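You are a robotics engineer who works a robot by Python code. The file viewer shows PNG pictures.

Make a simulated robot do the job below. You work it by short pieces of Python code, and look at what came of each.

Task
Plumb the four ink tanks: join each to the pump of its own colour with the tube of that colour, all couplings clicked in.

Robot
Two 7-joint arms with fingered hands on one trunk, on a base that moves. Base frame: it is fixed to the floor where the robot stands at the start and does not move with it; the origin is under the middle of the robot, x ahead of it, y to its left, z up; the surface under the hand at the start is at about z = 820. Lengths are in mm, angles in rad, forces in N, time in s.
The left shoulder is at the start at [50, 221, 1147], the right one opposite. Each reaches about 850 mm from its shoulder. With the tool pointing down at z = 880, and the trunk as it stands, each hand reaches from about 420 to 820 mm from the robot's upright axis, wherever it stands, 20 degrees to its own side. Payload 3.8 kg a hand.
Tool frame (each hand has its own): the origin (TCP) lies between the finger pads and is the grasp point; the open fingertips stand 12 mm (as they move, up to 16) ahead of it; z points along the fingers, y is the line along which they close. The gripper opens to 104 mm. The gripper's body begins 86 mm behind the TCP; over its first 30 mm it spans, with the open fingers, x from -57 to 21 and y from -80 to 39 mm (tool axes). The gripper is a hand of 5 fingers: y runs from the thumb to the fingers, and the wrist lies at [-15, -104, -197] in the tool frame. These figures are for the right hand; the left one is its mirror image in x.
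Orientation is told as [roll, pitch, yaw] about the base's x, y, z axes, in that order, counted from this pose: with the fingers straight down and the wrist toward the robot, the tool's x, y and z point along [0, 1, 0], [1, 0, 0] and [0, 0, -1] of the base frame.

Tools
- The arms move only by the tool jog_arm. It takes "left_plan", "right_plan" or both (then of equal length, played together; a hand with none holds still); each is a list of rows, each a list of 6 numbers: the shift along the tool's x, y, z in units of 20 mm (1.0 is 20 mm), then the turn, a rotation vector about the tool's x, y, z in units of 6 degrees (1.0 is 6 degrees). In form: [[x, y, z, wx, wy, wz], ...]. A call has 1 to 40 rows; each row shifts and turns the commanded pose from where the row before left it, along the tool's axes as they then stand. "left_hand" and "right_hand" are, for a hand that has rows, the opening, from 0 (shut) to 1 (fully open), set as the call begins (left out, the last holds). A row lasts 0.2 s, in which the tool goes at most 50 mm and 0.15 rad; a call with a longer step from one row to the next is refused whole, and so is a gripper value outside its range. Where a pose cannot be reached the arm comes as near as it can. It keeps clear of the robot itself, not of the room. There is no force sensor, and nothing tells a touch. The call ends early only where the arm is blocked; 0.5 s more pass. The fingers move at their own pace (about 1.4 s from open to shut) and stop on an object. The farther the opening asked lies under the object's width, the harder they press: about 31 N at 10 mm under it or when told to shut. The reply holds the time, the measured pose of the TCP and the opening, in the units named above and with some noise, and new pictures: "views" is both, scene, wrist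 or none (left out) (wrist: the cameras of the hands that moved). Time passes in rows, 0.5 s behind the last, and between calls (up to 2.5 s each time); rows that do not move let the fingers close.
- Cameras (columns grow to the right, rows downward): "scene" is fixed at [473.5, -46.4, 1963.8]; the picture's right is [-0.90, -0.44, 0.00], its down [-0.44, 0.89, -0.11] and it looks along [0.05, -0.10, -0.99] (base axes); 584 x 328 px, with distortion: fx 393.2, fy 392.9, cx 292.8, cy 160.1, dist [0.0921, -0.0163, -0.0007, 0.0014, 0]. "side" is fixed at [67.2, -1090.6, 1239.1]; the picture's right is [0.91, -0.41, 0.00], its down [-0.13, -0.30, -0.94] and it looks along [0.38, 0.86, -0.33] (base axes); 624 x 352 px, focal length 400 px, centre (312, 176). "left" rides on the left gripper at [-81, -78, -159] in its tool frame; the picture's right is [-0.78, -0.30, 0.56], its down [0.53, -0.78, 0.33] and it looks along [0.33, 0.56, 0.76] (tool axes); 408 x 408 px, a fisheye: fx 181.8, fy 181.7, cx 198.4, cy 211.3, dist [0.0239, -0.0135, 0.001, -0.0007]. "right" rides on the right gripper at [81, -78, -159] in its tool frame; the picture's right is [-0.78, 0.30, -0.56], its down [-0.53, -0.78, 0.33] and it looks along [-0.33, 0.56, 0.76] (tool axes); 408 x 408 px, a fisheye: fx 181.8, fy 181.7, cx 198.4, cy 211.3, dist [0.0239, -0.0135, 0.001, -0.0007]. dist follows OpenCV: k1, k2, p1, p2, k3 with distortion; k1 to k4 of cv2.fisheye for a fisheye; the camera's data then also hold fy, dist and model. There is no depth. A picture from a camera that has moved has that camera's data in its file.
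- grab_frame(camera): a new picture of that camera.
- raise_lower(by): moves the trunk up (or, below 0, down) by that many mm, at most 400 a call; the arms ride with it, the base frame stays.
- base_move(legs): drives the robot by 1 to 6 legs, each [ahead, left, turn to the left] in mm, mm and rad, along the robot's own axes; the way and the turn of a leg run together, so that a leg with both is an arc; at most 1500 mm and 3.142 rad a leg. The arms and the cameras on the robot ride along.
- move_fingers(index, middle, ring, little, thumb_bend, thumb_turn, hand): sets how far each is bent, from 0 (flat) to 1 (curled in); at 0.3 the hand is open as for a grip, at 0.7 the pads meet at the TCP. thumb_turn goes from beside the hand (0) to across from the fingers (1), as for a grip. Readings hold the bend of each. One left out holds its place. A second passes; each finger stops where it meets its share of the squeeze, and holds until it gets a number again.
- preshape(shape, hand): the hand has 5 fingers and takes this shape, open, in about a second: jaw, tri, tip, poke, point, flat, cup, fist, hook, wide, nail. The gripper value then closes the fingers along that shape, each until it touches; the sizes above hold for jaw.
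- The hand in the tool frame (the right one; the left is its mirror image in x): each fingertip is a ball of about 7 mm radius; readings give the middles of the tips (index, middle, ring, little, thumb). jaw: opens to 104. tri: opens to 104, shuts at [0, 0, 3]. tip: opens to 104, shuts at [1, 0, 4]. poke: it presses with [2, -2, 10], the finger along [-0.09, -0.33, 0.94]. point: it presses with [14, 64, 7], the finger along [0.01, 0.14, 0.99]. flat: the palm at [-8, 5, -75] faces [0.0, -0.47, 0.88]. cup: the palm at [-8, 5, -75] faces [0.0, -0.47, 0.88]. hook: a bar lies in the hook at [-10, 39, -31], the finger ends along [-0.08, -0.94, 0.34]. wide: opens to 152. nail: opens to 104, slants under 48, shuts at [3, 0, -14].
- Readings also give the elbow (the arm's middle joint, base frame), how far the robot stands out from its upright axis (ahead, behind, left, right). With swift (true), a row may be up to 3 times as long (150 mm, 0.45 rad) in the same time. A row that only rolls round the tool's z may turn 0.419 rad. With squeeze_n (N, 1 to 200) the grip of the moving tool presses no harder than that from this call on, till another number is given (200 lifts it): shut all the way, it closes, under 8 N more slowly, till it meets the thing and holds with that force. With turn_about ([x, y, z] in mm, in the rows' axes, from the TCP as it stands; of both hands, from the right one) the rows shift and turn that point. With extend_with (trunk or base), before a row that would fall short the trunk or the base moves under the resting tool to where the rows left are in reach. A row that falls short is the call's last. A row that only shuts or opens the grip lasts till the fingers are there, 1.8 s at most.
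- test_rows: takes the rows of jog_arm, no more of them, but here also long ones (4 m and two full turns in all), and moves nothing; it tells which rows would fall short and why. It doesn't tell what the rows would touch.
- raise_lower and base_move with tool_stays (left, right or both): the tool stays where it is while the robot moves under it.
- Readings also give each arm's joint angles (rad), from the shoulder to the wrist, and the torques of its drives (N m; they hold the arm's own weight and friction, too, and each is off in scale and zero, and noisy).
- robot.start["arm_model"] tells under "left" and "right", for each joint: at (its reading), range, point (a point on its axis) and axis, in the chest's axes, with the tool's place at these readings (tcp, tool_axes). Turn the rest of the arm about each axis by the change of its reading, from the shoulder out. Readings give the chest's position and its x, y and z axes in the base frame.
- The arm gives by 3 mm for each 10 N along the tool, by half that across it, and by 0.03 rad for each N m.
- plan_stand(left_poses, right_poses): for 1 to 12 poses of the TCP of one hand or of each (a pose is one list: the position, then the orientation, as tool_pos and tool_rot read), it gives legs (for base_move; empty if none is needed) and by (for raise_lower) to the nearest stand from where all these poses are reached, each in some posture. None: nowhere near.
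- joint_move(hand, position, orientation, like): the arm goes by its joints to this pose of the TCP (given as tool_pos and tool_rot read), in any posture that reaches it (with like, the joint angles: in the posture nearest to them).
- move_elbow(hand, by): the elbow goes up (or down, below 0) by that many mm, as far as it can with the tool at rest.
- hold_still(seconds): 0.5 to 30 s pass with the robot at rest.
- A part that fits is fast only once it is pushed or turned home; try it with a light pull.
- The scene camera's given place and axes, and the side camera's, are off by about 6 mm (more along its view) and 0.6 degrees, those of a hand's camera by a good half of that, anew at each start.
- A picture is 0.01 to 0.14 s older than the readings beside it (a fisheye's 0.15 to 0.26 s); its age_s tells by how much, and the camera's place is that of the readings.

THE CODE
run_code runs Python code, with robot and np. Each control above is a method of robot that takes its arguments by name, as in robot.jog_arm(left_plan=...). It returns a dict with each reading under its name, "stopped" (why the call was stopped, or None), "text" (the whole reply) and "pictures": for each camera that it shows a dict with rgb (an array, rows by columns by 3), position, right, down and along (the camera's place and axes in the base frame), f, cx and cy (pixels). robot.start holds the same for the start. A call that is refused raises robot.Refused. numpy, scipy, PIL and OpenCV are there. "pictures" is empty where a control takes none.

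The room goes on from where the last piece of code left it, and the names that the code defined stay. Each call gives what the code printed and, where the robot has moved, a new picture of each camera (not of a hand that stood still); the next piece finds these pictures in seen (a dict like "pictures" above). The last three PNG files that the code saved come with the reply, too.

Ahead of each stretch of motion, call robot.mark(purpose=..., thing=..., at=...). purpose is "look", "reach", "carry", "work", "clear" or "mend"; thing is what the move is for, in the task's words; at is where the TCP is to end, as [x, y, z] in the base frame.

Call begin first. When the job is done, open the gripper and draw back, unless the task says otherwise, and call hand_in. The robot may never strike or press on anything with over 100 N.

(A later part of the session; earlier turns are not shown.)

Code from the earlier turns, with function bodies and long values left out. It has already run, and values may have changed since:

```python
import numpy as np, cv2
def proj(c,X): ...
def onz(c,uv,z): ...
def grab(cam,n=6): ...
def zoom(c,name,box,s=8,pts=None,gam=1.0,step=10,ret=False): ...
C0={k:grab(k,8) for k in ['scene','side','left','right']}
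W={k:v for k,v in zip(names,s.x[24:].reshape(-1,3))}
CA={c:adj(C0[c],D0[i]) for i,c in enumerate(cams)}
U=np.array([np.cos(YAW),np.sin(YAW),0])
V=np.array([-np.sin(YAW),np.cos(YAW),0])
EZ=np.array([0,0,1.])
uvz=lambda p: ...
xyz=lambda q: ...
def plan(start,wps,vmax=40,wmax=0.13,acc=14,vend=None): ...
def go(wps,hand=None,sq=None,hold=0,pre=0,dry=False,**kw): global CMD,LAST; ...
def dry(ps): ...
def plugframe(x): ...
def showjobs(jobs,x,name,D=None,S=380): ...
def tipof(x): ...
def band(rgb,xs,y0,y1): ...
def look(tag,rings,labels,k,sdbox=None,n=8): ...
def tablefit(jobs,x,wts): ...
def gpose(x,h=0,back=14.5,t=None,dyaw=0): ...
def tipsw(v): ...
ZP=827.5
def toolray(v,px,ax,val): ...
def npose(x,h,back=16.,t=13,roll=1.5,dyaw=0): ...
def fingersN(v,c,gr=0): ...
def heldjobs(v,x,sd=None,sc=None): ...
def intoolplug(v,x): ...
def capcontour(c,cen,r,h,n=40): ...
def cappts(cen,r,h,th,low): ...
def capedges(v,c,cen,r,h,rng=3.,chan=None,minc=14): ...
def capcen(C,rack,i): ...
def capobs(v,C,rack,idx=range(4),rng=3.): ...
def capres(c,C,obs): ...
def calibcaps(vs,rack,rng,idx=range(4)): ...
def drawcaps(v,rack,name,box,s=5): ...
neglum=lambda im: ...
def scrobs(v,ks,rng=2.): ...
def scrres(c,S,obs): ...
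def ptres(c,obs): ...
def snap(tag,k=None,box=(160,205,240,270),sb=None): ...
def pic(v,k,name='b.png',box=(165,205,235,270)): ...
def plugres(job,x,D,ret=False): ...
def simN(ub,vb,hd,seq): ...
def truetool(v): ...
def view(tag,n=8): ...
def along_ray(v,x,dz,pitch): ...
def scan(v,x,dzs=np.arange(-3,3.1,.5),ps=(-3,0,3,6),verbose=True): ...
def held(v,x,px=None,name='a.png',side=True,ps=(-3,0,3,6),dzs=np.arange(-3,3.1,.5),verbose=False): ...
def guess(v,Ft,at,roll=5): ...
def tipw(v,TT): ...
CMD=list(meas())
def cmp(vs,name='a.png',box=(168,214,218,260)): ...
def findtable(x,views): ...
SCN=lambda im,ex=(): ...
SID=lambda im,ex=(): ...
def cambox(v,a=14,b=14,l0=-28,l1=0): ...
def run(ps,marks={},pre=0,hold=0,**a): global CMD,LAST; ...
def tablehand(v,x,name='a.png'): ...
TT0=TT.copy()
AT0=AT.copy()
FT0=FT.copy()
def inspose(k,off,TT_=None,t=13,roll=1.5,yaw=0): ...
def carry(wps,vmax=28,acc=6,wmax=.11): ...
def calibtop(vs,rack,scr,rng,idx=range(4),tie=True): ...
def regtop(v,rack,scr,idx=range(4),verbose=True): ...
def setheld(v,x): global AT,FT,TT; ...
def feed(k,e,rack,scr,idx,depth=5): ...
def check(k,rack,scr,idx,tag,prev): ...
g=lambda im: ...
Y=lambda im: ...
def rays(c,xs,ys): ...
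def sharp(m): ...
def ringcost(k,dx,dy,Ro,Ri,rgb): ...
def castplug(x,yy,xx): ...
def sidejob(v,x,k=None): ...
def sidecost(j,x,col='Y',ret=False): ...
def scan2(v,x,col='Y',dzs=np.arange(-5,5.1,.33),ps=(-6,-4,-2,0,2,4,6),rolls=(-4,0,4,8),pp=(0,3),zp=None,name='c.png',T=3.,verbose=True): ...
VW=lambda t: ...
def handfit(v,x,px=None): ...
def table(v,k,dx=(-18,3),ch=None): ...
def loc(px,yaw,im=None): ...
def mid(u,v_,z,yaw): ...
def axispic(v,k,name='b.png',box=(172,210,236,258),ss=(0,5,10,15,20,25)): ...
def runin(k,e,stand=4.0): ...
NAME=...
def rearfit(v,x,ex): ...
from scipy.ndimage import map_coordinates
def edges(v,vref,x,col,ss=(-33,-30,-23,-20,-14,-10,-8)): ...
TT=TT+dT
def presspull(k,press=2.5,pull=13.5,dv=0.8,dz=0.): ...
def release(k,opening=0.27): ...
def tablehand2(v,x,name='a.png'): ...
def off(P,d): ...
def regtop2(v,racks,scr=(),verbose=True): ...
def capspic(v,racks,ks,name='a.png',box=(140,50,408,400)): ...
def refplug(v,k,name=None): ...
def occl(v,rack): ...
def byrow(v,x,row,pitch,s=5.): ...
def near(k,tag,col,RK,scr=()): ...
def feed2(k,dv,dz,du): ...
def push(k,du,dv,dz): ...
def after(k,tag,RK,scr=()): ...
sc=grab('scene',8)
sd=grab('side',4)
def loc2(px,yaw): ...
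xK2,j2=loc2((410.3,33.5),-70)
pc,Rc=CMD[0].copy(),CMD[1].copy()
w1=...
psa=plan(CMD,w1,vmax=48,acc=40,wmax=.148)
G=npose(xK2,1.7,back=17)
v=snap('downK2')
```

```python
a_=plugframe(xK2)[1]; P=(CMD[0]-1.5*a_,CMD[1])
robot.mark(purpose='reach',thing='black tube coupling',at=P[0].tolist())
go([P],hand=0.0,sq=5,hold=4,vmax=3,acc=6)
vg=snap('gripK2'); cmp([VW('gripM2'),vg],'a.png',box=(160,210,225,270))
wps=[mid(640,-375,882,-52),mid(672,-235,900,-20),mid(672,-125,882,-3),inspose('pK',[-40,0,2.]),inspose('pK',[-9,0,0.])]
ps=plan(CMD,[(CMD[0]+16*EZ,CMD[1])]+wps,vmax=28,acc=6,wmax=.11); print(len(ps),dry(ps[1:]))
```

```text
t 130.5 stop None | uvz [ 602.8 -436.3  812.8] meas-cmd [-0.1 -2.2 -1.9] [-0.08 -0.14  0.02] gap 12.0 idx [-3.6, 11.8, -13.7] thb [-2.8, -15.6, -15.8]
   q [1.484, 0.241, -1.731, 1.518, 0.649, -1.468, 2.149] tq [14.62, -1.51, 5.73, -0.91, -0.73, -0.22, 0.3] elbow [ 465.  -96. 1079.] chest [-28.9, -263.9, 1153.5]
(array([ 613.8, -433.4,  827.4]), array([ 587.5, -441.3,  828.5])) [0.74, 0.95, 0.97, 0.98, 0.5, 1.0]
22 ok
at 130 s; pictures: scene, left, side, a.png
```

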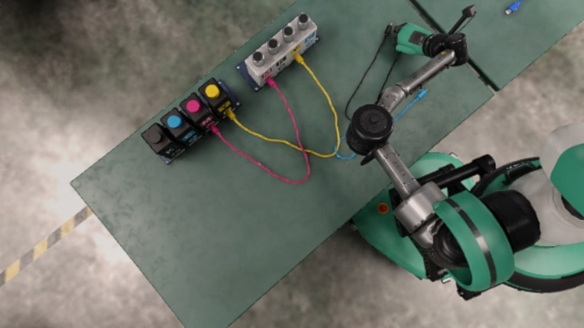

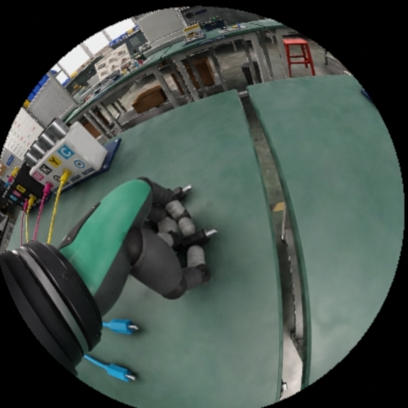

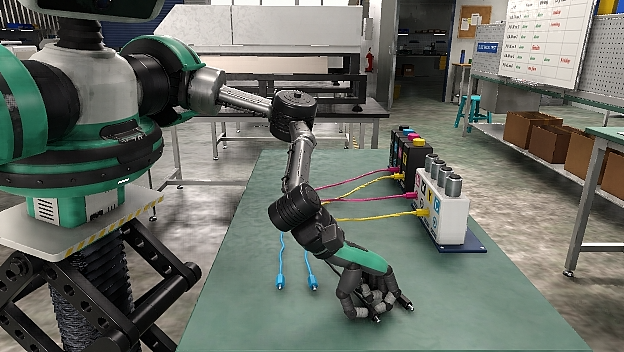

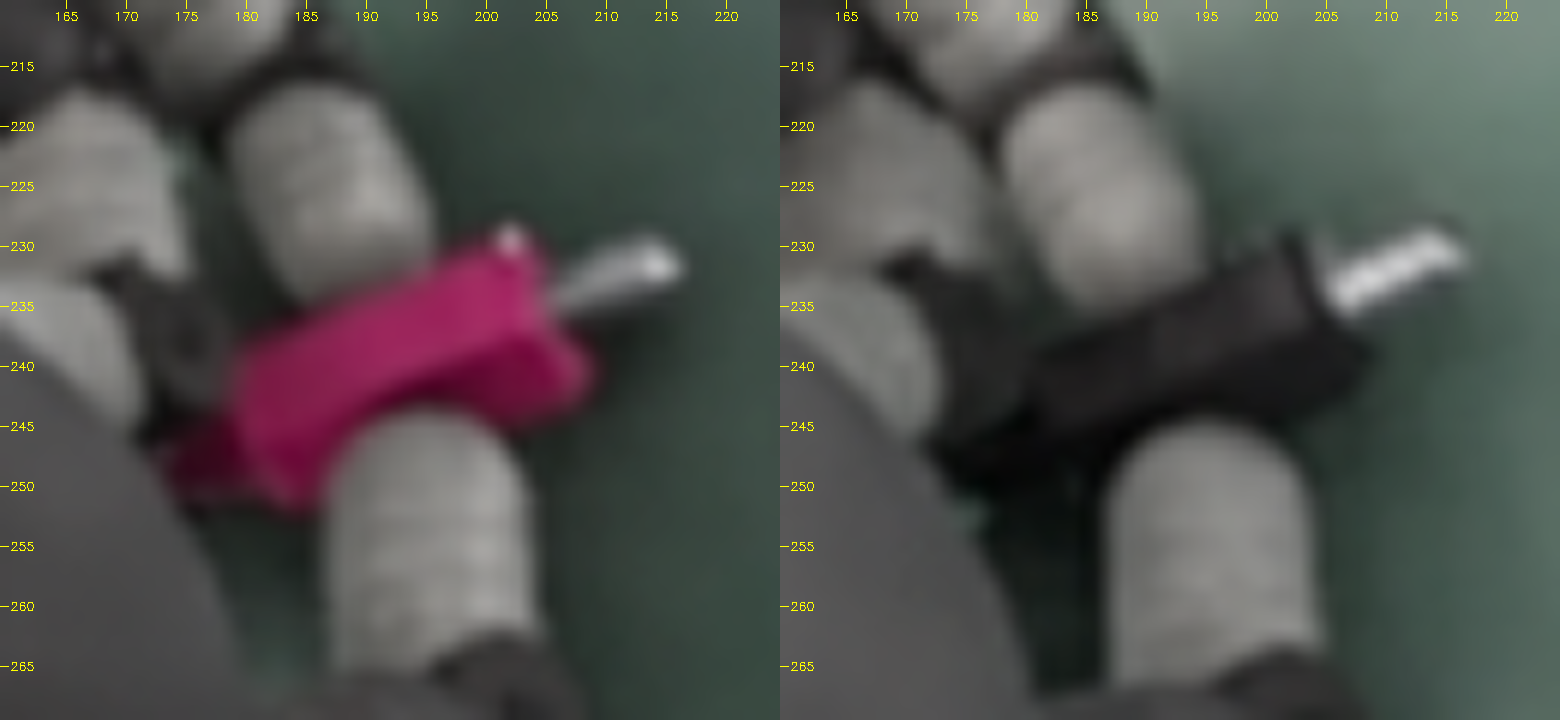

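```python
robot.mark(purpose='carry',thing=NAME['pK'],at=wps[-1][0].tolist())
run(ps,hold=3,left_hand=0.0,squeeze_n=10)
def first(k,tag,RK,scr=(),ref=None):
    v=snap(tag); v['sd']=grab('side',8); regtop2(v,RK,scr); capspic(v,RK,[k]+([ref] if ref else []))
    if ref: refplug(v,ref)
    x=handfit(v,guess(v,FT0+[1.5,0,-1.5],AT0)); print(x.round(1),'tip-socket at this z',(tipof(x)-uvz(W[k])).round(2),'nominal',(tipw(v,TT0)-uvz(W[k])).round(2))
    table(v,k,dx=(-22,3)); table({'sd':C0['side']},k,dx=(-22,3)); pic(v,k); axispic(v,k,'c.png'); return v,x
RK=[('p',(1,2,3))]
v,x=first('pK','nearpK',RK,ref='pY')
```

```text
t 135.4 stop None | uvz [733.  -87.8 857.5] meas-cmd [-1.4 -0.2 -0.4] [ 0.05 -0.06  0.06] gap 7.9 idx [-5.3, 9.9, -12.6] thb [-3.2, -14.2, -15.4]
   q [1.485, 0.731, -1.525, 1.353, 0.857, -1.854, 2.527] tq [14.93, 1.72, 5.32, 0.07, -0.58, -0.44, 0.28] elbow [ 456.   43. 1092.] chest [-28.2, -265.5, 1151.5]
(array([735.6, -78.3, 871.1]), array([ 732.9, -102.4,  872.7])) [0.74, 1.0, 1.0, 1.0, 0.5, 1.0]
nearpK caps 63 0.22 dv [-0.21  0.7  -0.96] [ 0.02  0.   -0.02] true-cmd [-1.34  0.58 -1.48]
ref pY [-0.17 -0.48  0.  ] [  0.    0.  -11.3]
[750.4 -88.9 868.    5.6   0.8   7.2] tip-socket at this z [-10.33   1.3   -0.36] nominal [-10.34   0.54  -1.48]
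socket px [421.43 203.02]
    [399 400 401 402 403 404 405 406 407 408 409 410 411 412 413 414 415 416 417 418 419 420 421 422 423]
198 [ 75  81  25  47  15  19  27  29  27  23  41  45  53  40  40  42  37  58  48  89  85 113  12 158 103]
199 [ 73  75  38  66  32  27  25  23  27  38  41  27  61  74  80  76  71  22  45  86  99  94   0  16 159]
200 [ 71  68  75  67  42  38  45  48  46  43  38  30  50  66  61  76  83  68  72  82 100  71 103  41 133]
201 [ 72  70  76   0  22  35  42  42  42  39  42  33  26  26  18   3  44  70  81  77  93   7 111  84 105]
202 [ 86  76  86   5  36  37  43  46  47  44  41  31  40   0  84 255 255 255  96  77  95  13  75  70  76]
203 [ 32  29  53  10  26  34  35  37  35  38  29  37  30   0   0  51  35  38  38  89  98  13  63  52  85]
204 [ 41  37  44   2  17  38  39  47  47  44  41  27  25   6   0  25  33  49  93  92  99  44  76  72  57]
205 [  0   0   1   2   7  20  35  43  39  40  35  28  42  23  31  77  58  12  86  93  97  36 103  89  70]
206 [123 114 118  76   0   0  57  46  40  35  35  29  31  15  28 107   0  51  48  95  96  60 108  15  80]
207 [116 113 114 122  20  51  36  34  22  27  22  18  17   9  61  43  72  20  71  86  84 106   0   0 112]
socket px [421.43 203.02]
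    [399 400 401 402 403 404 405 406 407 408 409 410 411 412 413 414 415 416 417 418 419 420 421 422 423]
198 [ 72  67  67  64  60  60  69  62  76  74  74  70  66  54 113 160  95 137  87 158 152 177  23 217 156]
199 [ 71  65  62  57  59  56  65  69  71  69  72  70  69  43 128 151 118  37  84 155 155 156   0  18 212]
200 [ 73  71  67  67  67  66  65  70  72  70  73  69  69  56 117 148 154 135 140 147 159 115 168  78 165]
201 [ 79  76  72  71  70  69  66  70  71  72  73  70  67  60 103  71 156 140 142 139 165  20 178 119 132]
202 [ 83  80  76  75  74  72  71  68  70  72  72  75  77  67  88  44 109 144 141 141 165  27 123 120  92]
203 [ 87  83  81  80  80  76  75  73  74  74  77  69  26  52  93  59  39 157 132 137 157  24 105  92 129]
204 [ 90  85  84  84  81  76  77  75  77  75  78  76  18  43 172  29 102  68 146 138 156  77 127 122  78]
205 [ 92  91  88  91  85  83  83  80  82  78  77  63  12  21 131 108  91  26 134 137 151  61 172 151  92]
206 [108 105 103 103 100  97  94  92  91  85  80  83  49  24   1 166   7  79  79 143 146  98 180  31 121]
207 [114 114 109 106 102  96  95  93  90  83  82  76  88  11  79  63 111  40 110 132 132 170   0   0 173]
at 135 s; pictures: scene, left, side, a.png, b.png, c.png
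```

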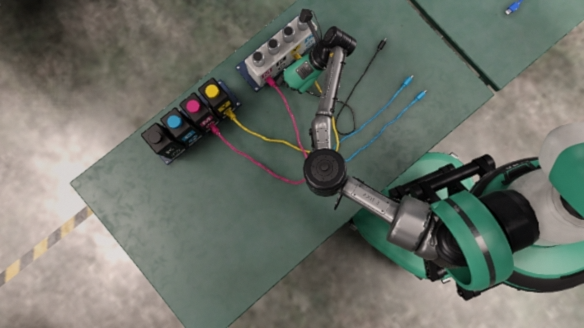

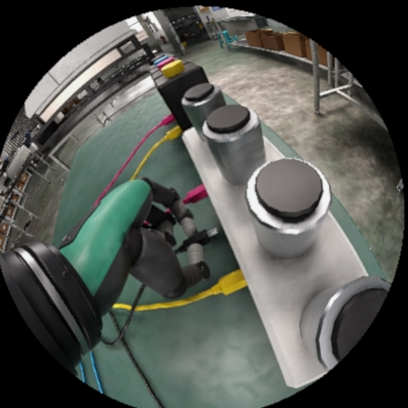

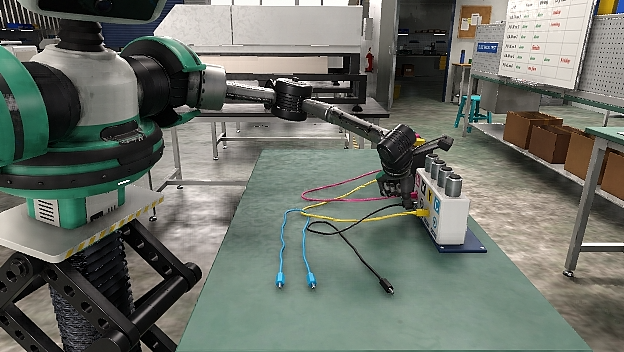

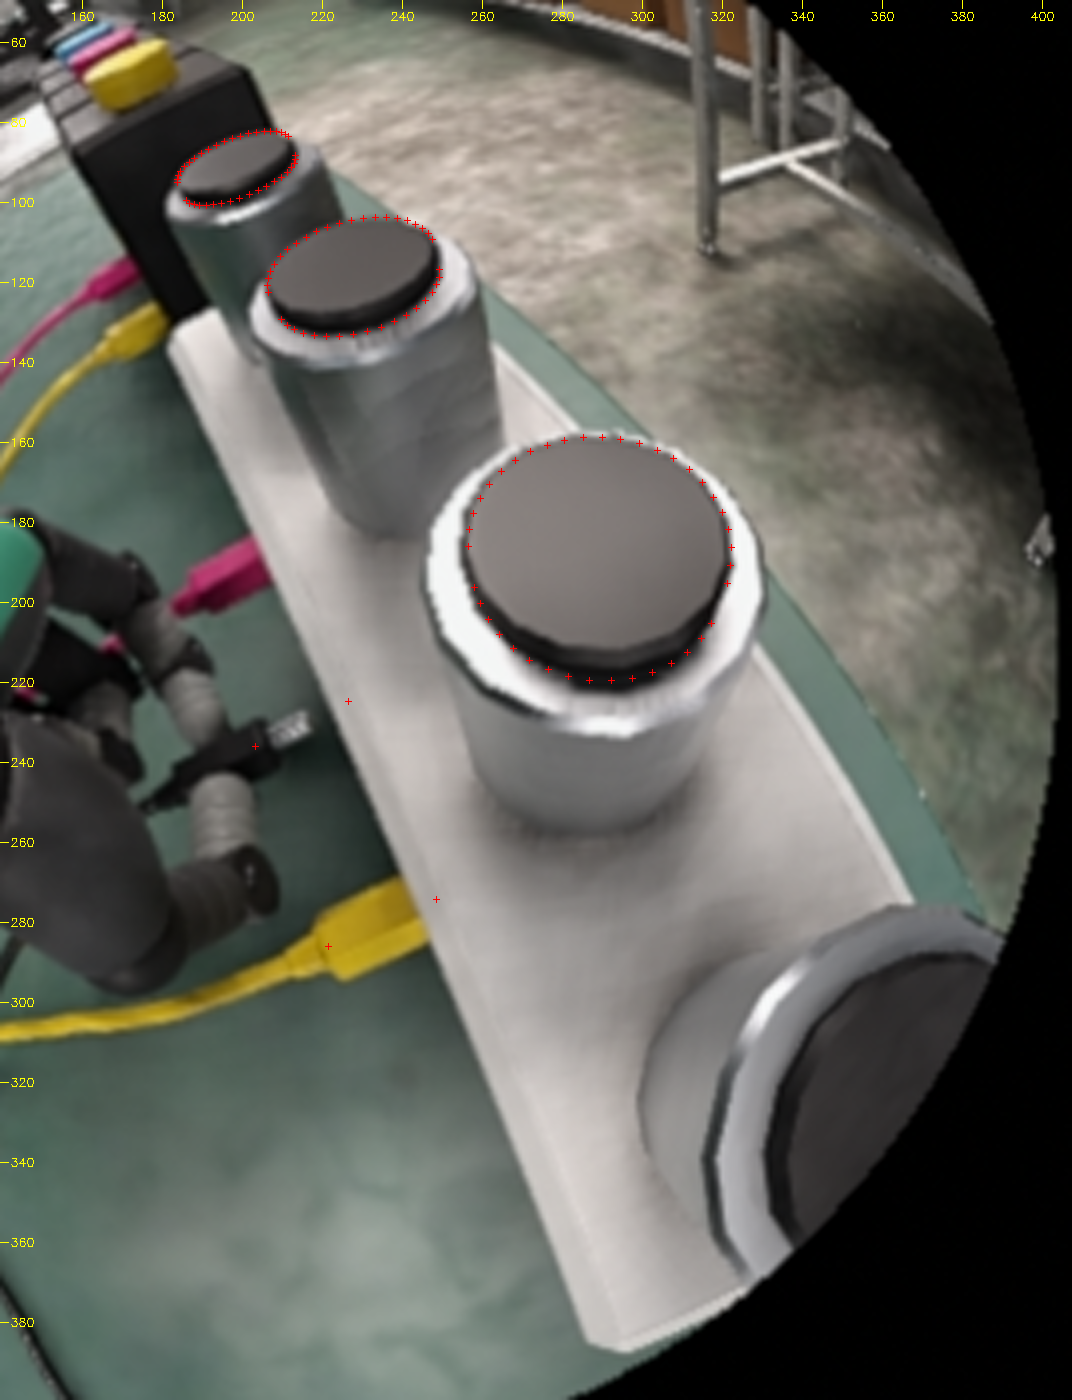

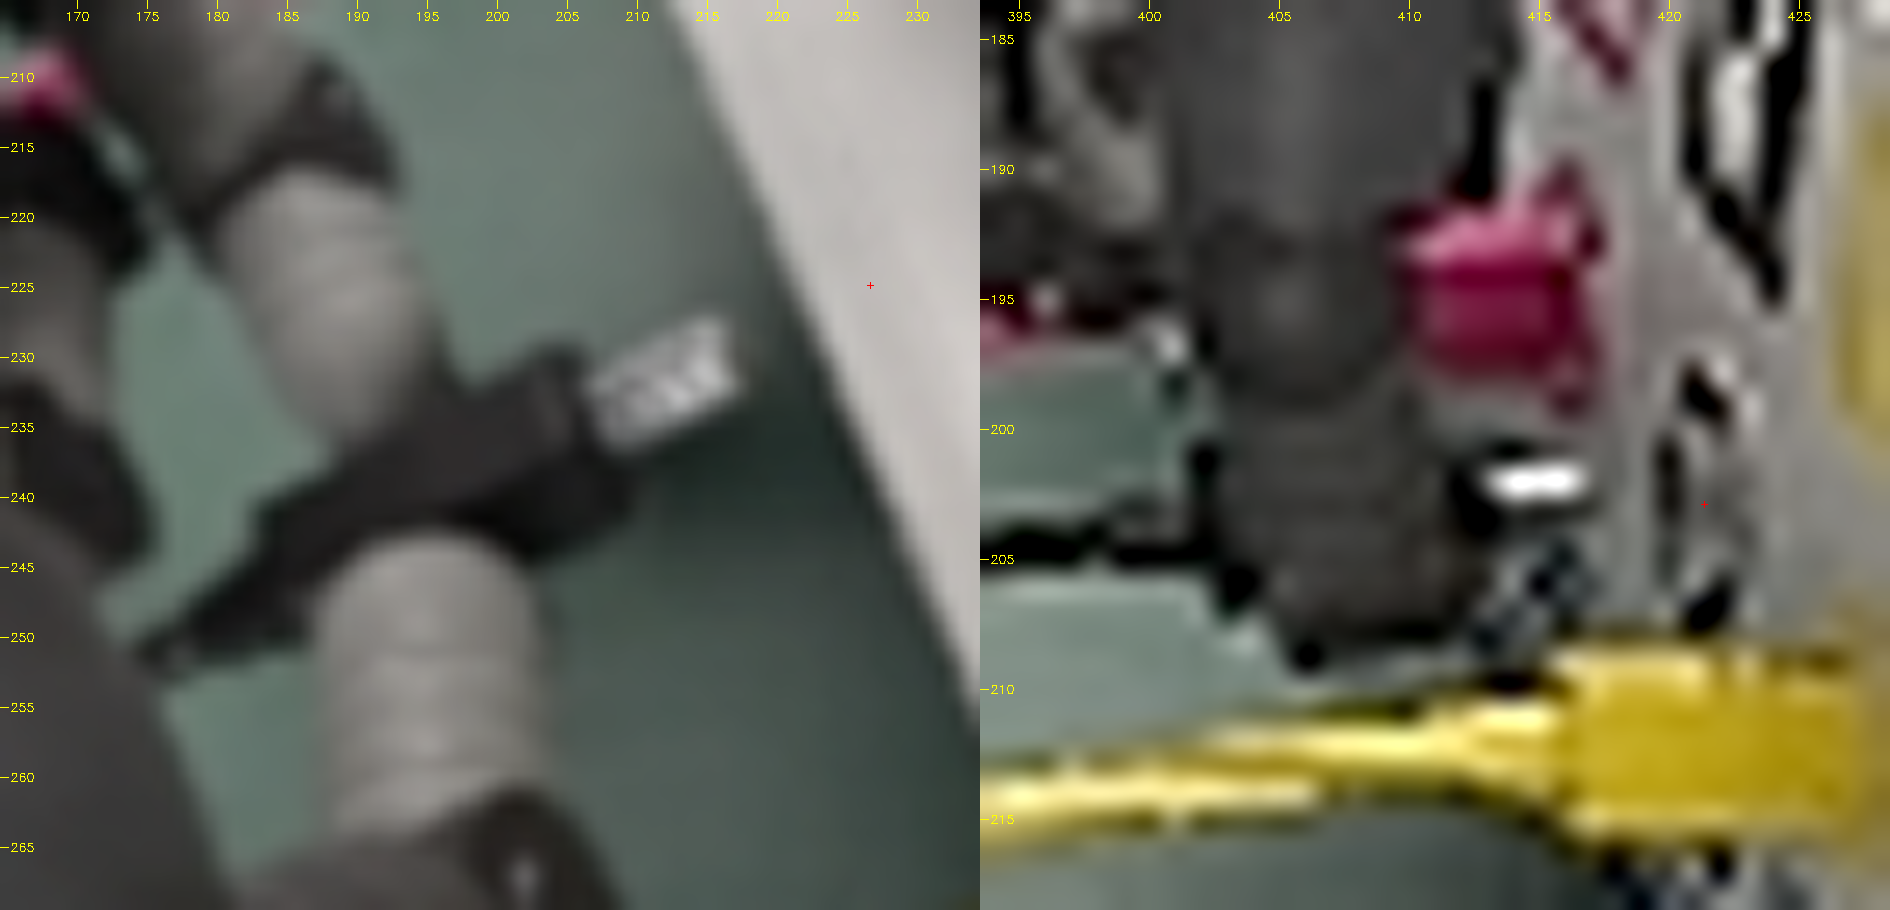

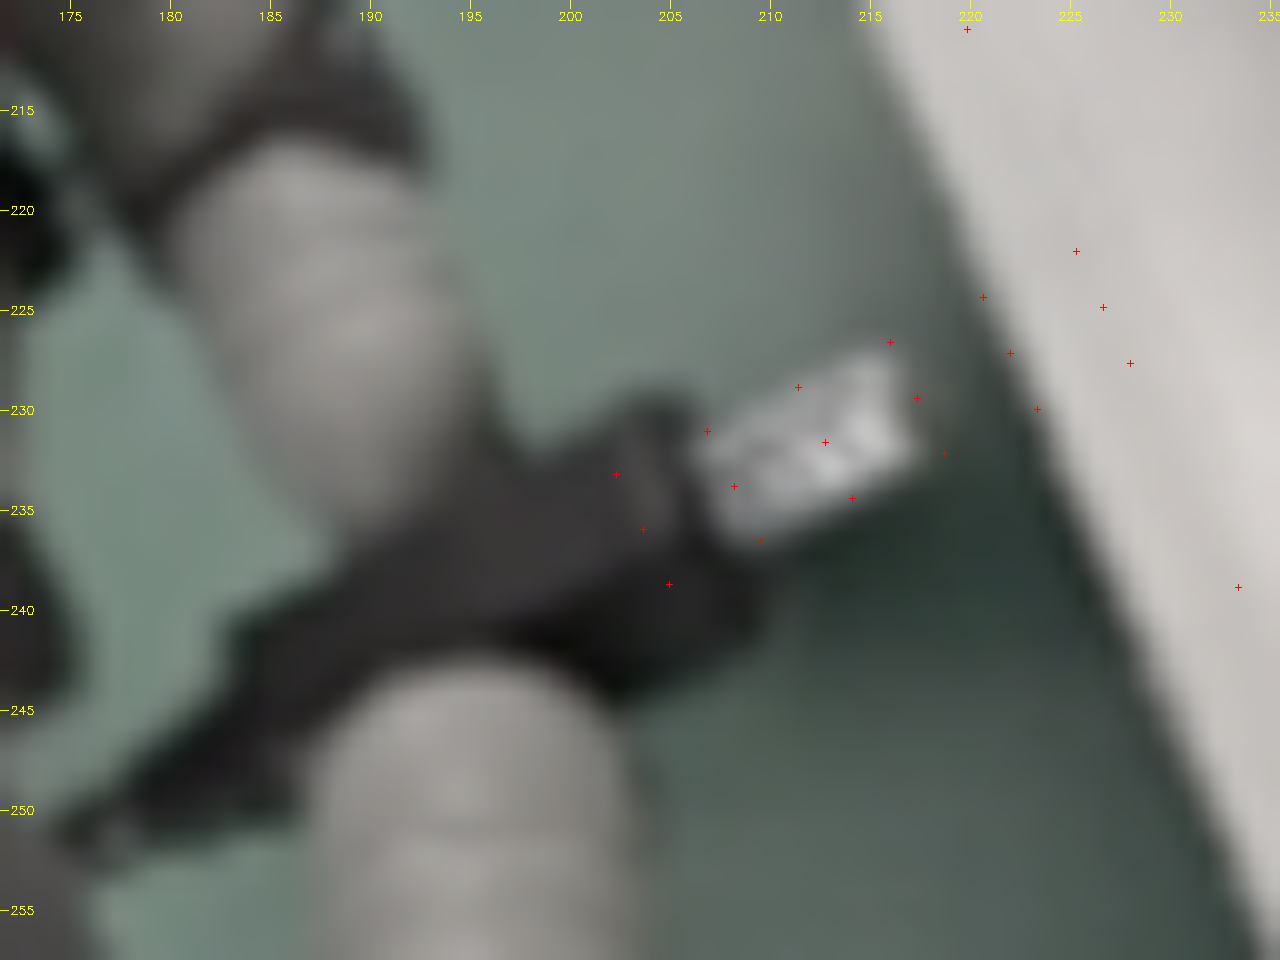

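```python
def pinprof(v,k,ss):
    e=np.cross(U,W[k]-v['cam']['position']); e/=np.linalg.norm(e); e*=np.sign(e@V); I=v['rgb'].astype(float); qs=np.arange(-6,6.01,.1); out=[]
    for s in ss:
        P=proj(v['cam'],W[k]+s*U+qs[:,None]*e)[:,::-1].T; L=map_coordinates(I[...,0]*.7+I[...,2]*.3,P,order=3); Gn=map_coordinates(I[...,1]-(I[...,0]+I[...,2])/2,P,order=3)
        r=[]
        for pr in (L,-Gn):
            g=np.gradient(pr,.1); o=[]
            for sg,lo,hi in ((-1,1.2,5.5),(1,-5.5,-1.2)):
                gg=np.maximum(sg*g,0)*((qs>lo)&(qs<hi)); i=gg.argmax(); wv=np.maximum(gg-.5*gg[i],0)*(np.abs(qs-qs[i])<1.6); o.append((wv*qs).sum()/max(wv.sum(),1e-9))
            r+=[o[0],o[1],(o[0]+o[1])/2]
        out.append([s]+r)
    print(np.round(out,2))
pinprof(v,'pK',(-18,-16.5,-15,-13.5,-12.5))
print('earlier, M at pump (fit tip perp -0.32 at s=-13, yaw 4.6)'); pinprof(VW('nearpM2'),'pM',(-21,-19.5,-18,-16.5,-15.5))
```

```text
[[-18.     3.05  -2.71   0.17   3.45  -3.88  -0.21]
 [-16.5    2.88  -2.73   0.07   2.79  -3.5   -0.36]
 [-15.     3.18  -2.52   0.33   3.34  -3.01   0.16]
 [-13.5    3.09  -2.53   0.28   3.6   -2.59   0.5 ]
 [-12.5    3.16  -2.45   0.36   3.15  -3.11   0.02]]
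earlier, M at pump (fit tip perp -0.32 at s=-13, yaw 4.6)
[[-21.     2.09  -3.73  -0.82   5.09  -4.77   0.16]
 [-19.5    2.31  -3.07  -0.38   2.19  -3.72  -0.77]
 [-18.     2.22  -3.13  -0.46   2.24  -4.33  -1.04]
 [-16.5    2.43  -2.53  -0.05   2.1   -3.86  -0.88]
 [-15.5    2.33  -2.88  -0.28   2.22  -3.45  -0.61]]
at 135 s; pictures: none, as the robot has not moved
```

```python
def fromtip(tip,yaw,pitch,roll=2):
    x=np.r_[0,0,0,yaw,pitch,roll]; x[:3]=np.array(tip)-10*uvz(plugframe(x)[1]); return x
xh=fromtip(uvz(W['pK'])+[-10.3,.1,.8],2.5,4.5); setheld(v,xh); w=v; xw=xh.copy(); e=uvz(W['pK'])-tipw(v,TT); print(e)
runin('pK',e+[0,0,.15],3.3)
v=near('pK','near2pK','K',RK)
```

```text
TT [-29.43  -1.77  -6.41] AT [-0.988  0.046  0.149]
[10.3 -0.1 -0.8]
t 136.5 stop None | uvz [741.3 -89.4 856. ] meas-cmd [-0.2 -1.7 -1.3] [ 0.05  0.11 -0.11] gap 8.0 idx [-3.0, 9.7, -13.7] thb [-5.7, -13.8, -14.4]
   q [1.503, 0.71, -1.553, 1.309, 0.871, -1.829, 2.517] tq [16.31, 1.58, 5.45, -0.86, -0.6, -0.5, 0.24] elbow [ 460.   40. 1097.] chest [-27.1, -265.1, 1152.5]
(array([740.5, -79.3, 870. ]), array([ 742.9, -102.9,  870.6])) [0.74, 1.0, 1.0, 1.0, 0.5, 1.0]
near2pK caps 62 0.25 dv [-1.01  0.86 -0.22] [ 0.03  0.   -0.02] true-cmd [-1.82  0.01 -1.74]
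tip-socket [-3.76 -0.61 -0.16]
rows: tip 203.18 pin 203.35 rear 204.40 cone 204.61
edge shifts [-0.87 -0.92 -0.53 -0.2   2.12  0.5   0.55] [-1.44 -1.12] [-0.69 -0.3   0.46 -5.3  -4.33]
socket px [421.43 203.02]
    [402 403 404 405 406 407 408 409 410 411 412 413 414 415 416 417 418 419 420 421 422 423]
198 [ 56   0  24  76   7  18  26  30  30  27  23  34  55  33  56  44  75  72  98   9 136  86]
199 [ 78   0  56 101  34  17  18  19  22  23  37  53  64  46  22  45  72  76  80   0  24 137]
200 [ 66  49  25  90  30  36  42  34  39  51  46  43  58  48  50  62  68  77  58  81  28 101]
201 [ 61  52  54  57  63  33  39  41  42  43  46  44  54   4  52  55  42  58   1  95  70  79]
202 [ 65  55  52   6  48  37  50  56  71  57  50  47  51  20  46 196 203 222  14  34  64  54]
203 [ 55  61  42   4   7  36  36  36  40  40  38  36  50  33   0  13   5  16  18  27  46  73]
204 [  2   6  36   8   7  37  45  48  46  53  51  39  36  68   0  91  87  91  48  41  70  55]
205 [  9   2   6  10   8   0  50  49  50  45  46  43  37  42   0  82  85  86  31  97  78  71]
206 [ 25  33  37   0   3   6  22  49  38  40  41  39  42  33  65  40  87  83  52 105  14  74]
207 [111 125 132  95   0   0  17  52  47  23  35  29  29  22  26  65  89  83  98   0   0 107]
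at 137 s; pictures: scene, left, side, b.png, a.png
```

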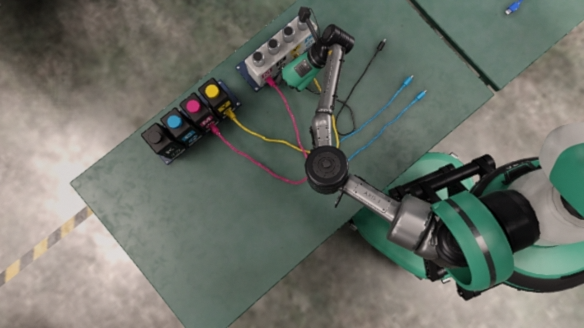

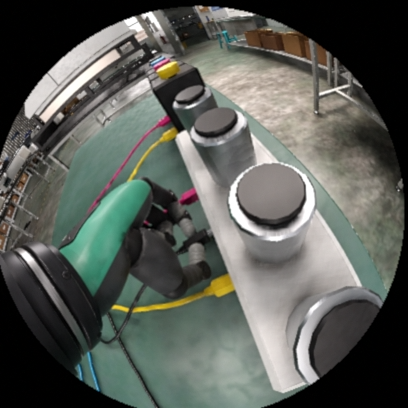

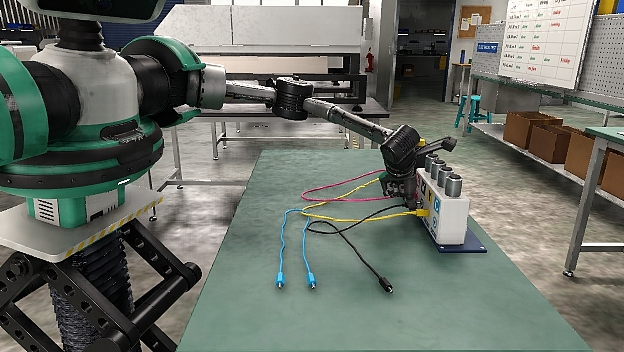

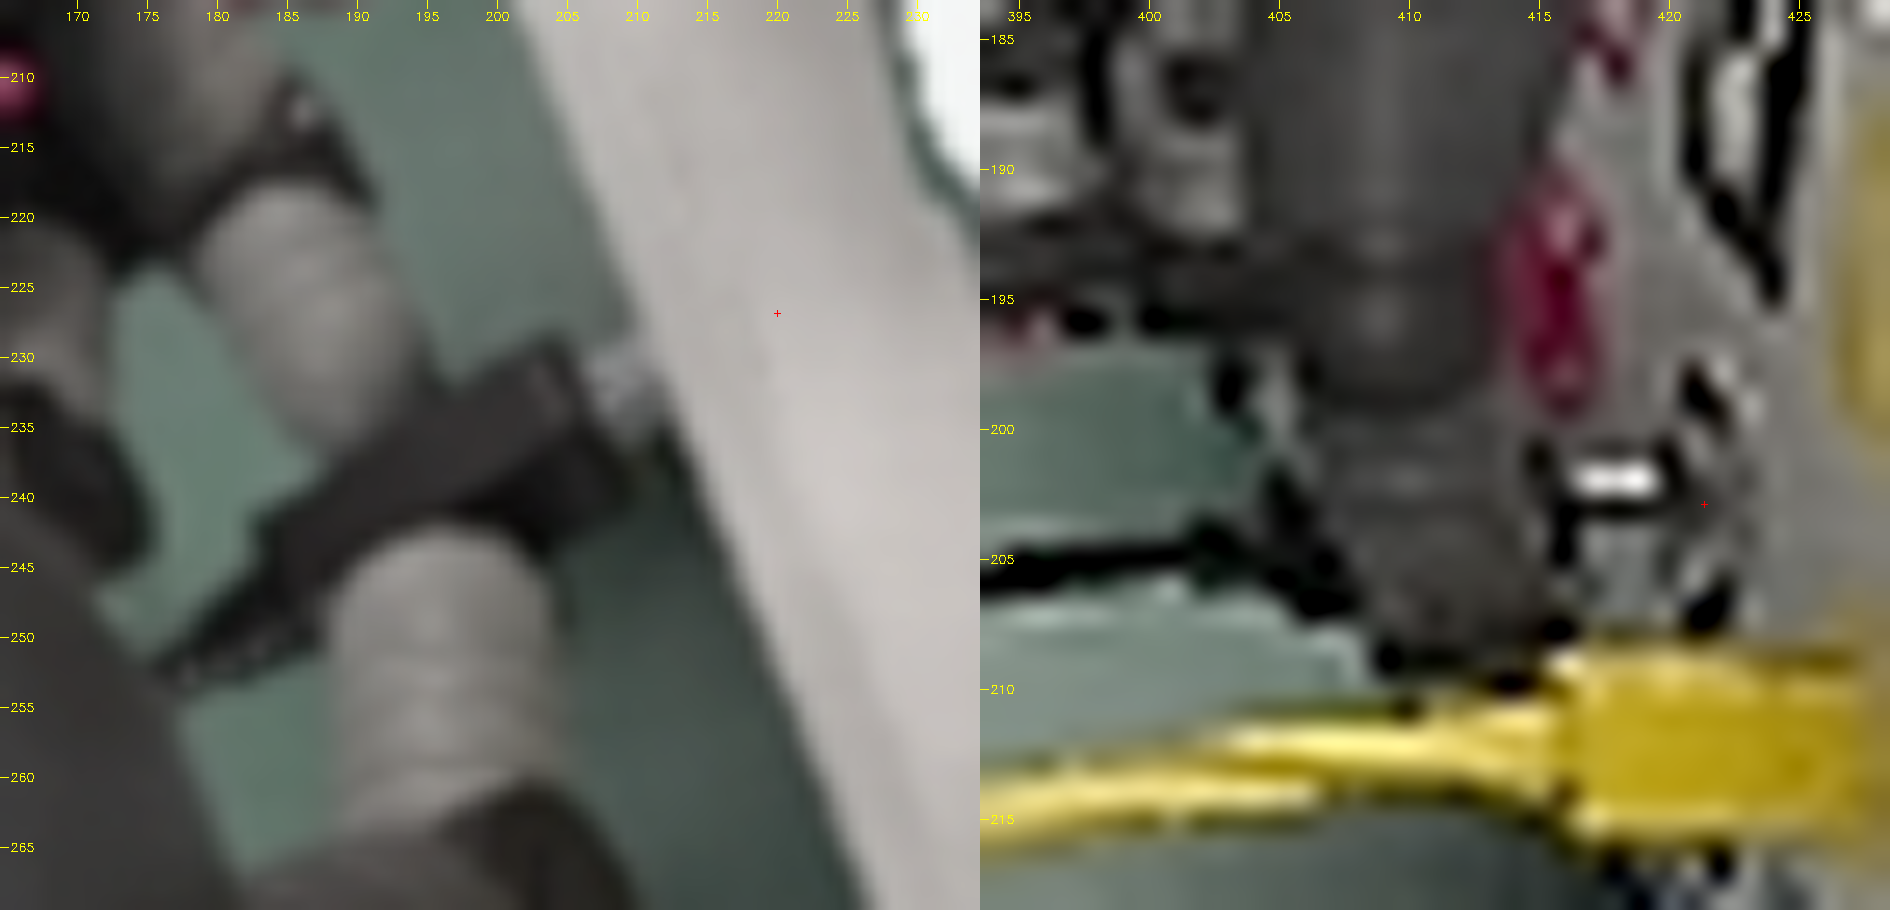

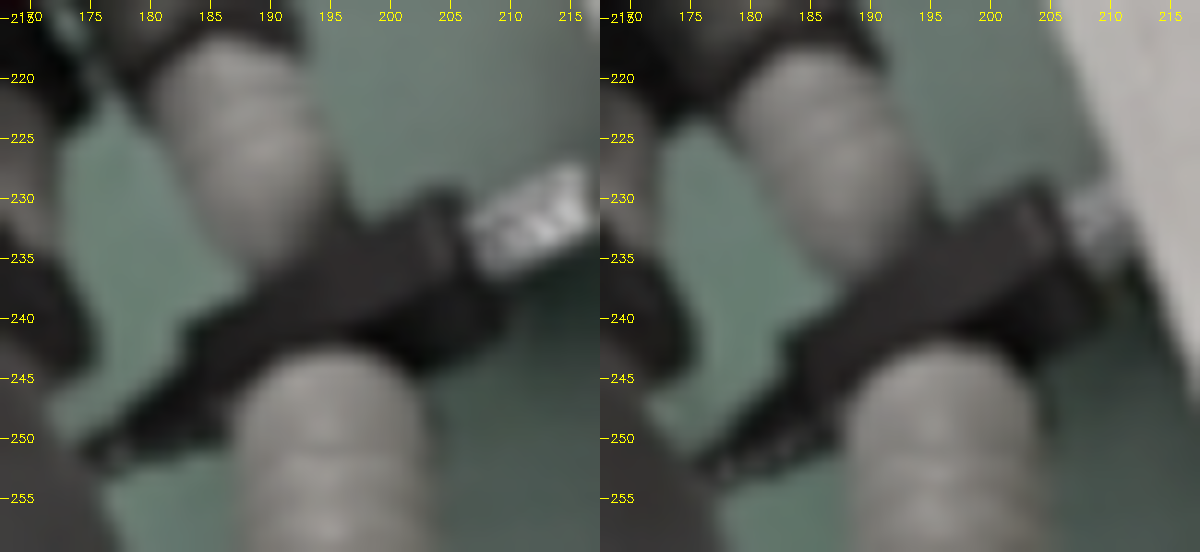

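```python
vprev=v
v=snap('near2pKb'); v['sd']=grab('side',8); regtop2(v,RK); print('tip-socket by hand',(tipw(v,TT)-uvz(W['pK'])).round(2)); table(v,'pK',dx=(-22,3))
pinprof(v,'pK',(-12.5,-11.5,-10.5,-9.5)); axispic(v,'pK','c.png',ss=(0,4,8,11,14,20,26,32,38,44)); cmp([w,vprev,v])
d=edges(v,w,xw,'K',ss=(-33,-30,-23,-21,-5,-3))-edges(w,w,xw,'K',ss=(-33,-30,-23,-21,-5,-3)); print(d.round(2))
```

```text
(array([740.5, -79.3, 870. ]), array([ 742.9, -102.9,  870.6])) [0.74, 1.0, 1.0, 1.0, 0.5, 1.0]
near2pKb caps 62 0.25 dv [-1.02  0.85 -0.21] [ 0.03  0.   -0.02] true-cmd [-1.82  0.01 -1.73]
tip-socket by hand [-3.76 -0.61 -0.15]
socket px [421.43 203.02]
    [399 400 401 402 403 404 405 406 407 408 409 410 411 412 413 414 415 416 417 418 419 420 421 422 423]
198 [ 74  76  75  56   0  24  76   7  19  26  30  30  28  23  35  55  34  55  45  75  72  98   9 136  86]
199 [ 71  71  64  78   0  57 102  34  17  18  19  22  23  38  53  64  46  22  45  72  76  80   0  23 137]
200 [ 70  71  66  66  49  24  90  31  36  41  34  38  51  47  43  58  48  51  62  69  77  58  82  28 101]
201 [ 72  73  67  61  51  54  57  63  34  39  40  42  43  45  44  54   4  52  55  42  58   1  95  70  79]
202 [ 72  70  66  65  55  52   7  48  38  50  56  70  57  50  47  51  21  46 196 204 223  14  34  64  54]
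203 [ 80  79  82  55  61  42   4   6  36  35  37  40  40  39  36  50  34   0  13   4  16  18  27  47  73]
204 [ 64  63  50   2   6  36   9   7  38  44  49  46  53  51  40  36  69   0  90  88  90  48  40  70  55]
205 [  0   0   0   9   1   7  11   8   0  51  49  50  45  46  43  38  43   0  83  85  86  30  98  79  71]
206 [ 61  89 123  25  32  37   0   3   6  22  49  38  41  40  40  42  33  64  40  86  83  53 105  14  74]
207 [114 120 115 111 125 132  95   0   0  18  52  47  24  35  28  30  23  26  64  89  82  98   0   0 108]
[[-12.5    2.87  -3.72  -0.43   2.86  -3.3   -0.22]
 [-11.5    2.89  -3.64  -0.37   2.89  -4.65  -0.88]
 [-10.5    3.08  -3.24  -0.08   2.52  -2.54  -0.01]
 [ -9.5    3.11  -3.06   0.03   1.71  -2.04  -0.17]]
[[-0.87 -1.44  0.99]
 [-0.92 -1.12  1.35]
 [-0.5   5.17 -0.69]
 [-0.33  6.65 -0.38]
 [ 0.99  0.84 -4.53]
 [ 0.82  0.52  5.41]]
at 137 s; pictures: c.png, a.png
```

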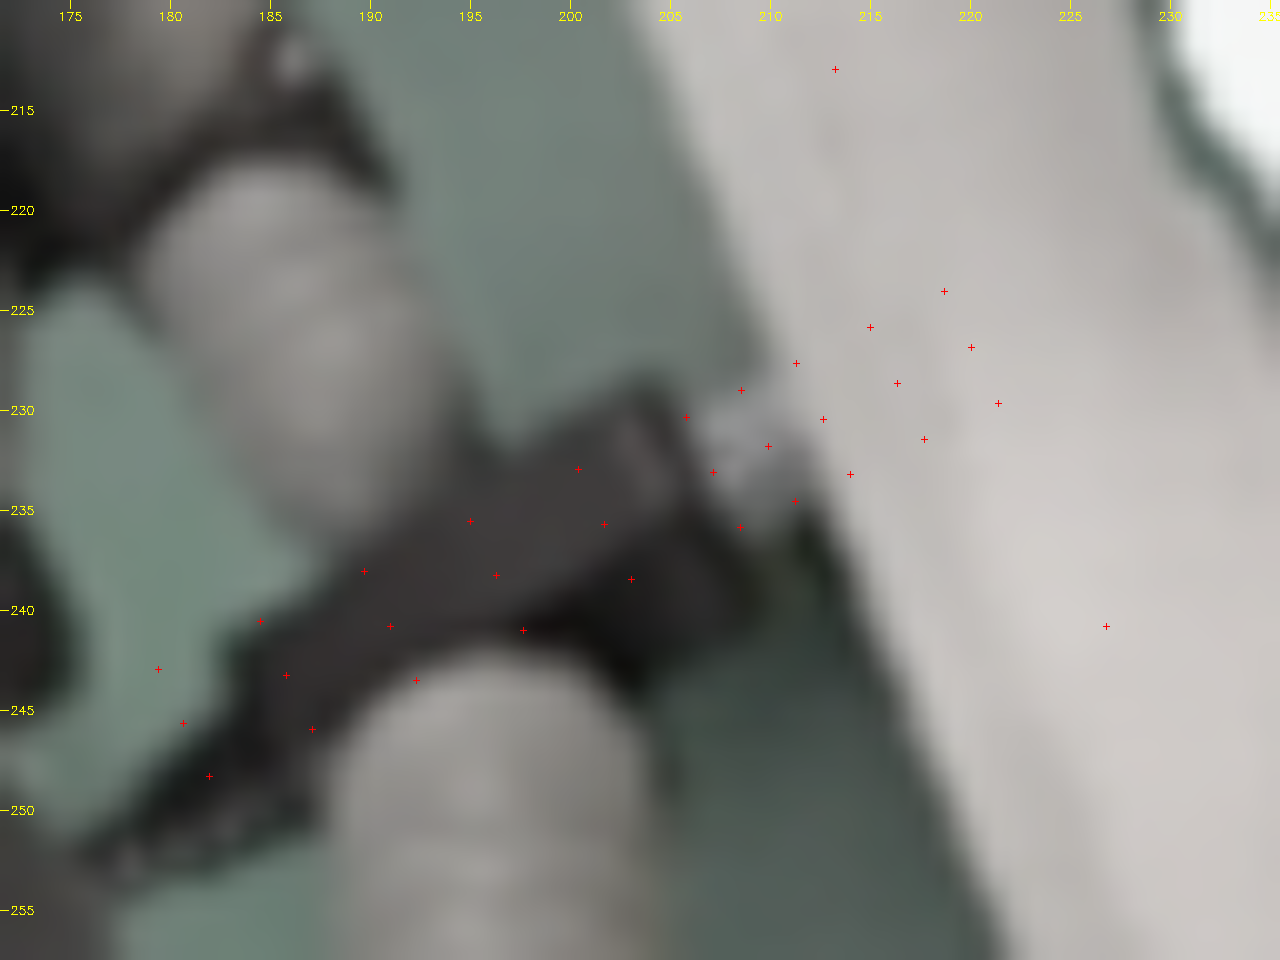

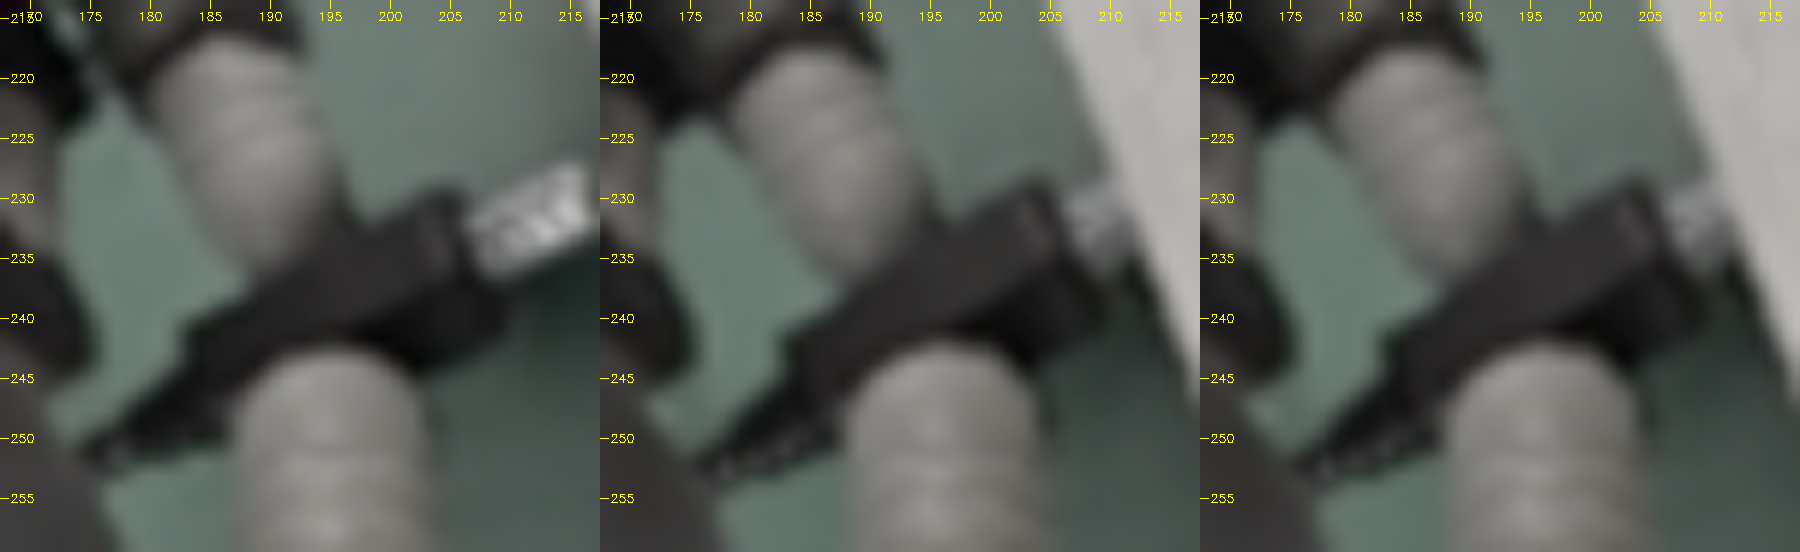

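```python
xh=fromtip(uvz(W['pK'])+[-3.8,-.43,2.6],3.,8.5); setheld(v,xh); w=v; xw=xh.copy()
P=(CMD[0]+xyz([1.2,.4,-2.6]),CMD[1]); robot.mark(purpose='work',thing=NAME['pK'],at=P[0].tolist())
go([P],vmax=2.5,acc=3,hold=1)
v=near('pK','near3pK','K',RK)
```

```text
TT [-30.    -1.51  -9.1 ] AT [-0.995  0.058  0.078]
t 137.2 stop None | uvz [743.6 -87.9 853.3] meas-cmd [ 0.9 -0.6 -1.4] [0.05 0.05 0.06] gap 8.0 idx [-3.0, 9.7, -13.7] thb [-5.7, -13.8, -14.4]
   q [1.499, 0.705, -1.553, 1.293, 0.869, -1.822, 2.513] tq [15.32, 1.08, 5.19, -1.1, -0.67, -0.52, 0.28] elbow [ 456.   36. 1101.] chest [-27.2, -265.1, 1152.5]
(array([743.3, -78. , 867.5]), array([ 745.8, -101.6,  868.1])) [0.74, 1.0, 1.0, 1.0, 0.5, 1.0]
near3pK caps 63 0.3 dv [-1.77  0.74  0.11] [ 0.04  0.01 -0.02] true-cmd [-0.96  0.8  -1.29]
tip-socket [-1.75  0.78  0.47]
rows: tip 202.71 pin 203.03 rear 204.97 cone 205.36
edge shifts [-0.04 -0.02 -0.    0.01 -0.    0.01 -0.04] [ 0.01 -0.03] [-0.    0.01  0.01  0.01  0.03]
socket px [421.43 203.02]
    [402 403 404 405 406 407 408 409 410 411 412 413 414 415 416 417 418 419 420 421 422 423]
198 [ 97  22   3  77  11  21  27  32  34  29  27  23  20  43  61  48  81  76  90  13 131  80]
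199 [ 81  39   2  68  50  11  21  25  28  26  24  20  39  49  36  47  80  78  78   0  25 129]
200 [ 69  45   0  57  99  26  17  19  20  20  25  37  36  61  48  71  74  82  57  78  32  94]
201 [ 71  66  59  62  75  50  37  39  43  47  45  43  36  28  89  86  73  84  12  90  64  75]
202 [ 71  61  69  57  50  40  32  42  43  43  45  40  38  35  28  96  87 102  23  42  59  54]
203 [ 71  77  74  65   4  44  32  46  51  55  43  43  33  42   0  24  22   0   0  15  46  68]
204 [ 87  42  31  44  16   4  39  36  36  35  35  33  39  34  13  18  33  30  32  33  53  51]
205 [  0  15  16  12  11   9  24  48  56  66  57  47  34  27  17   5  70  72  55  81  69  65]
206 [  0   0   0   0  30   5  22  49  37  38  37  38  26  36  30  84  81  78  41  84  10  64]
207 [124  90  97  35   0   0  11  44  36  38  40  40  39  38  19  50  69  66  80   0   0  87]
at 137 s; pictures: scene, side, b.png, a.png
```

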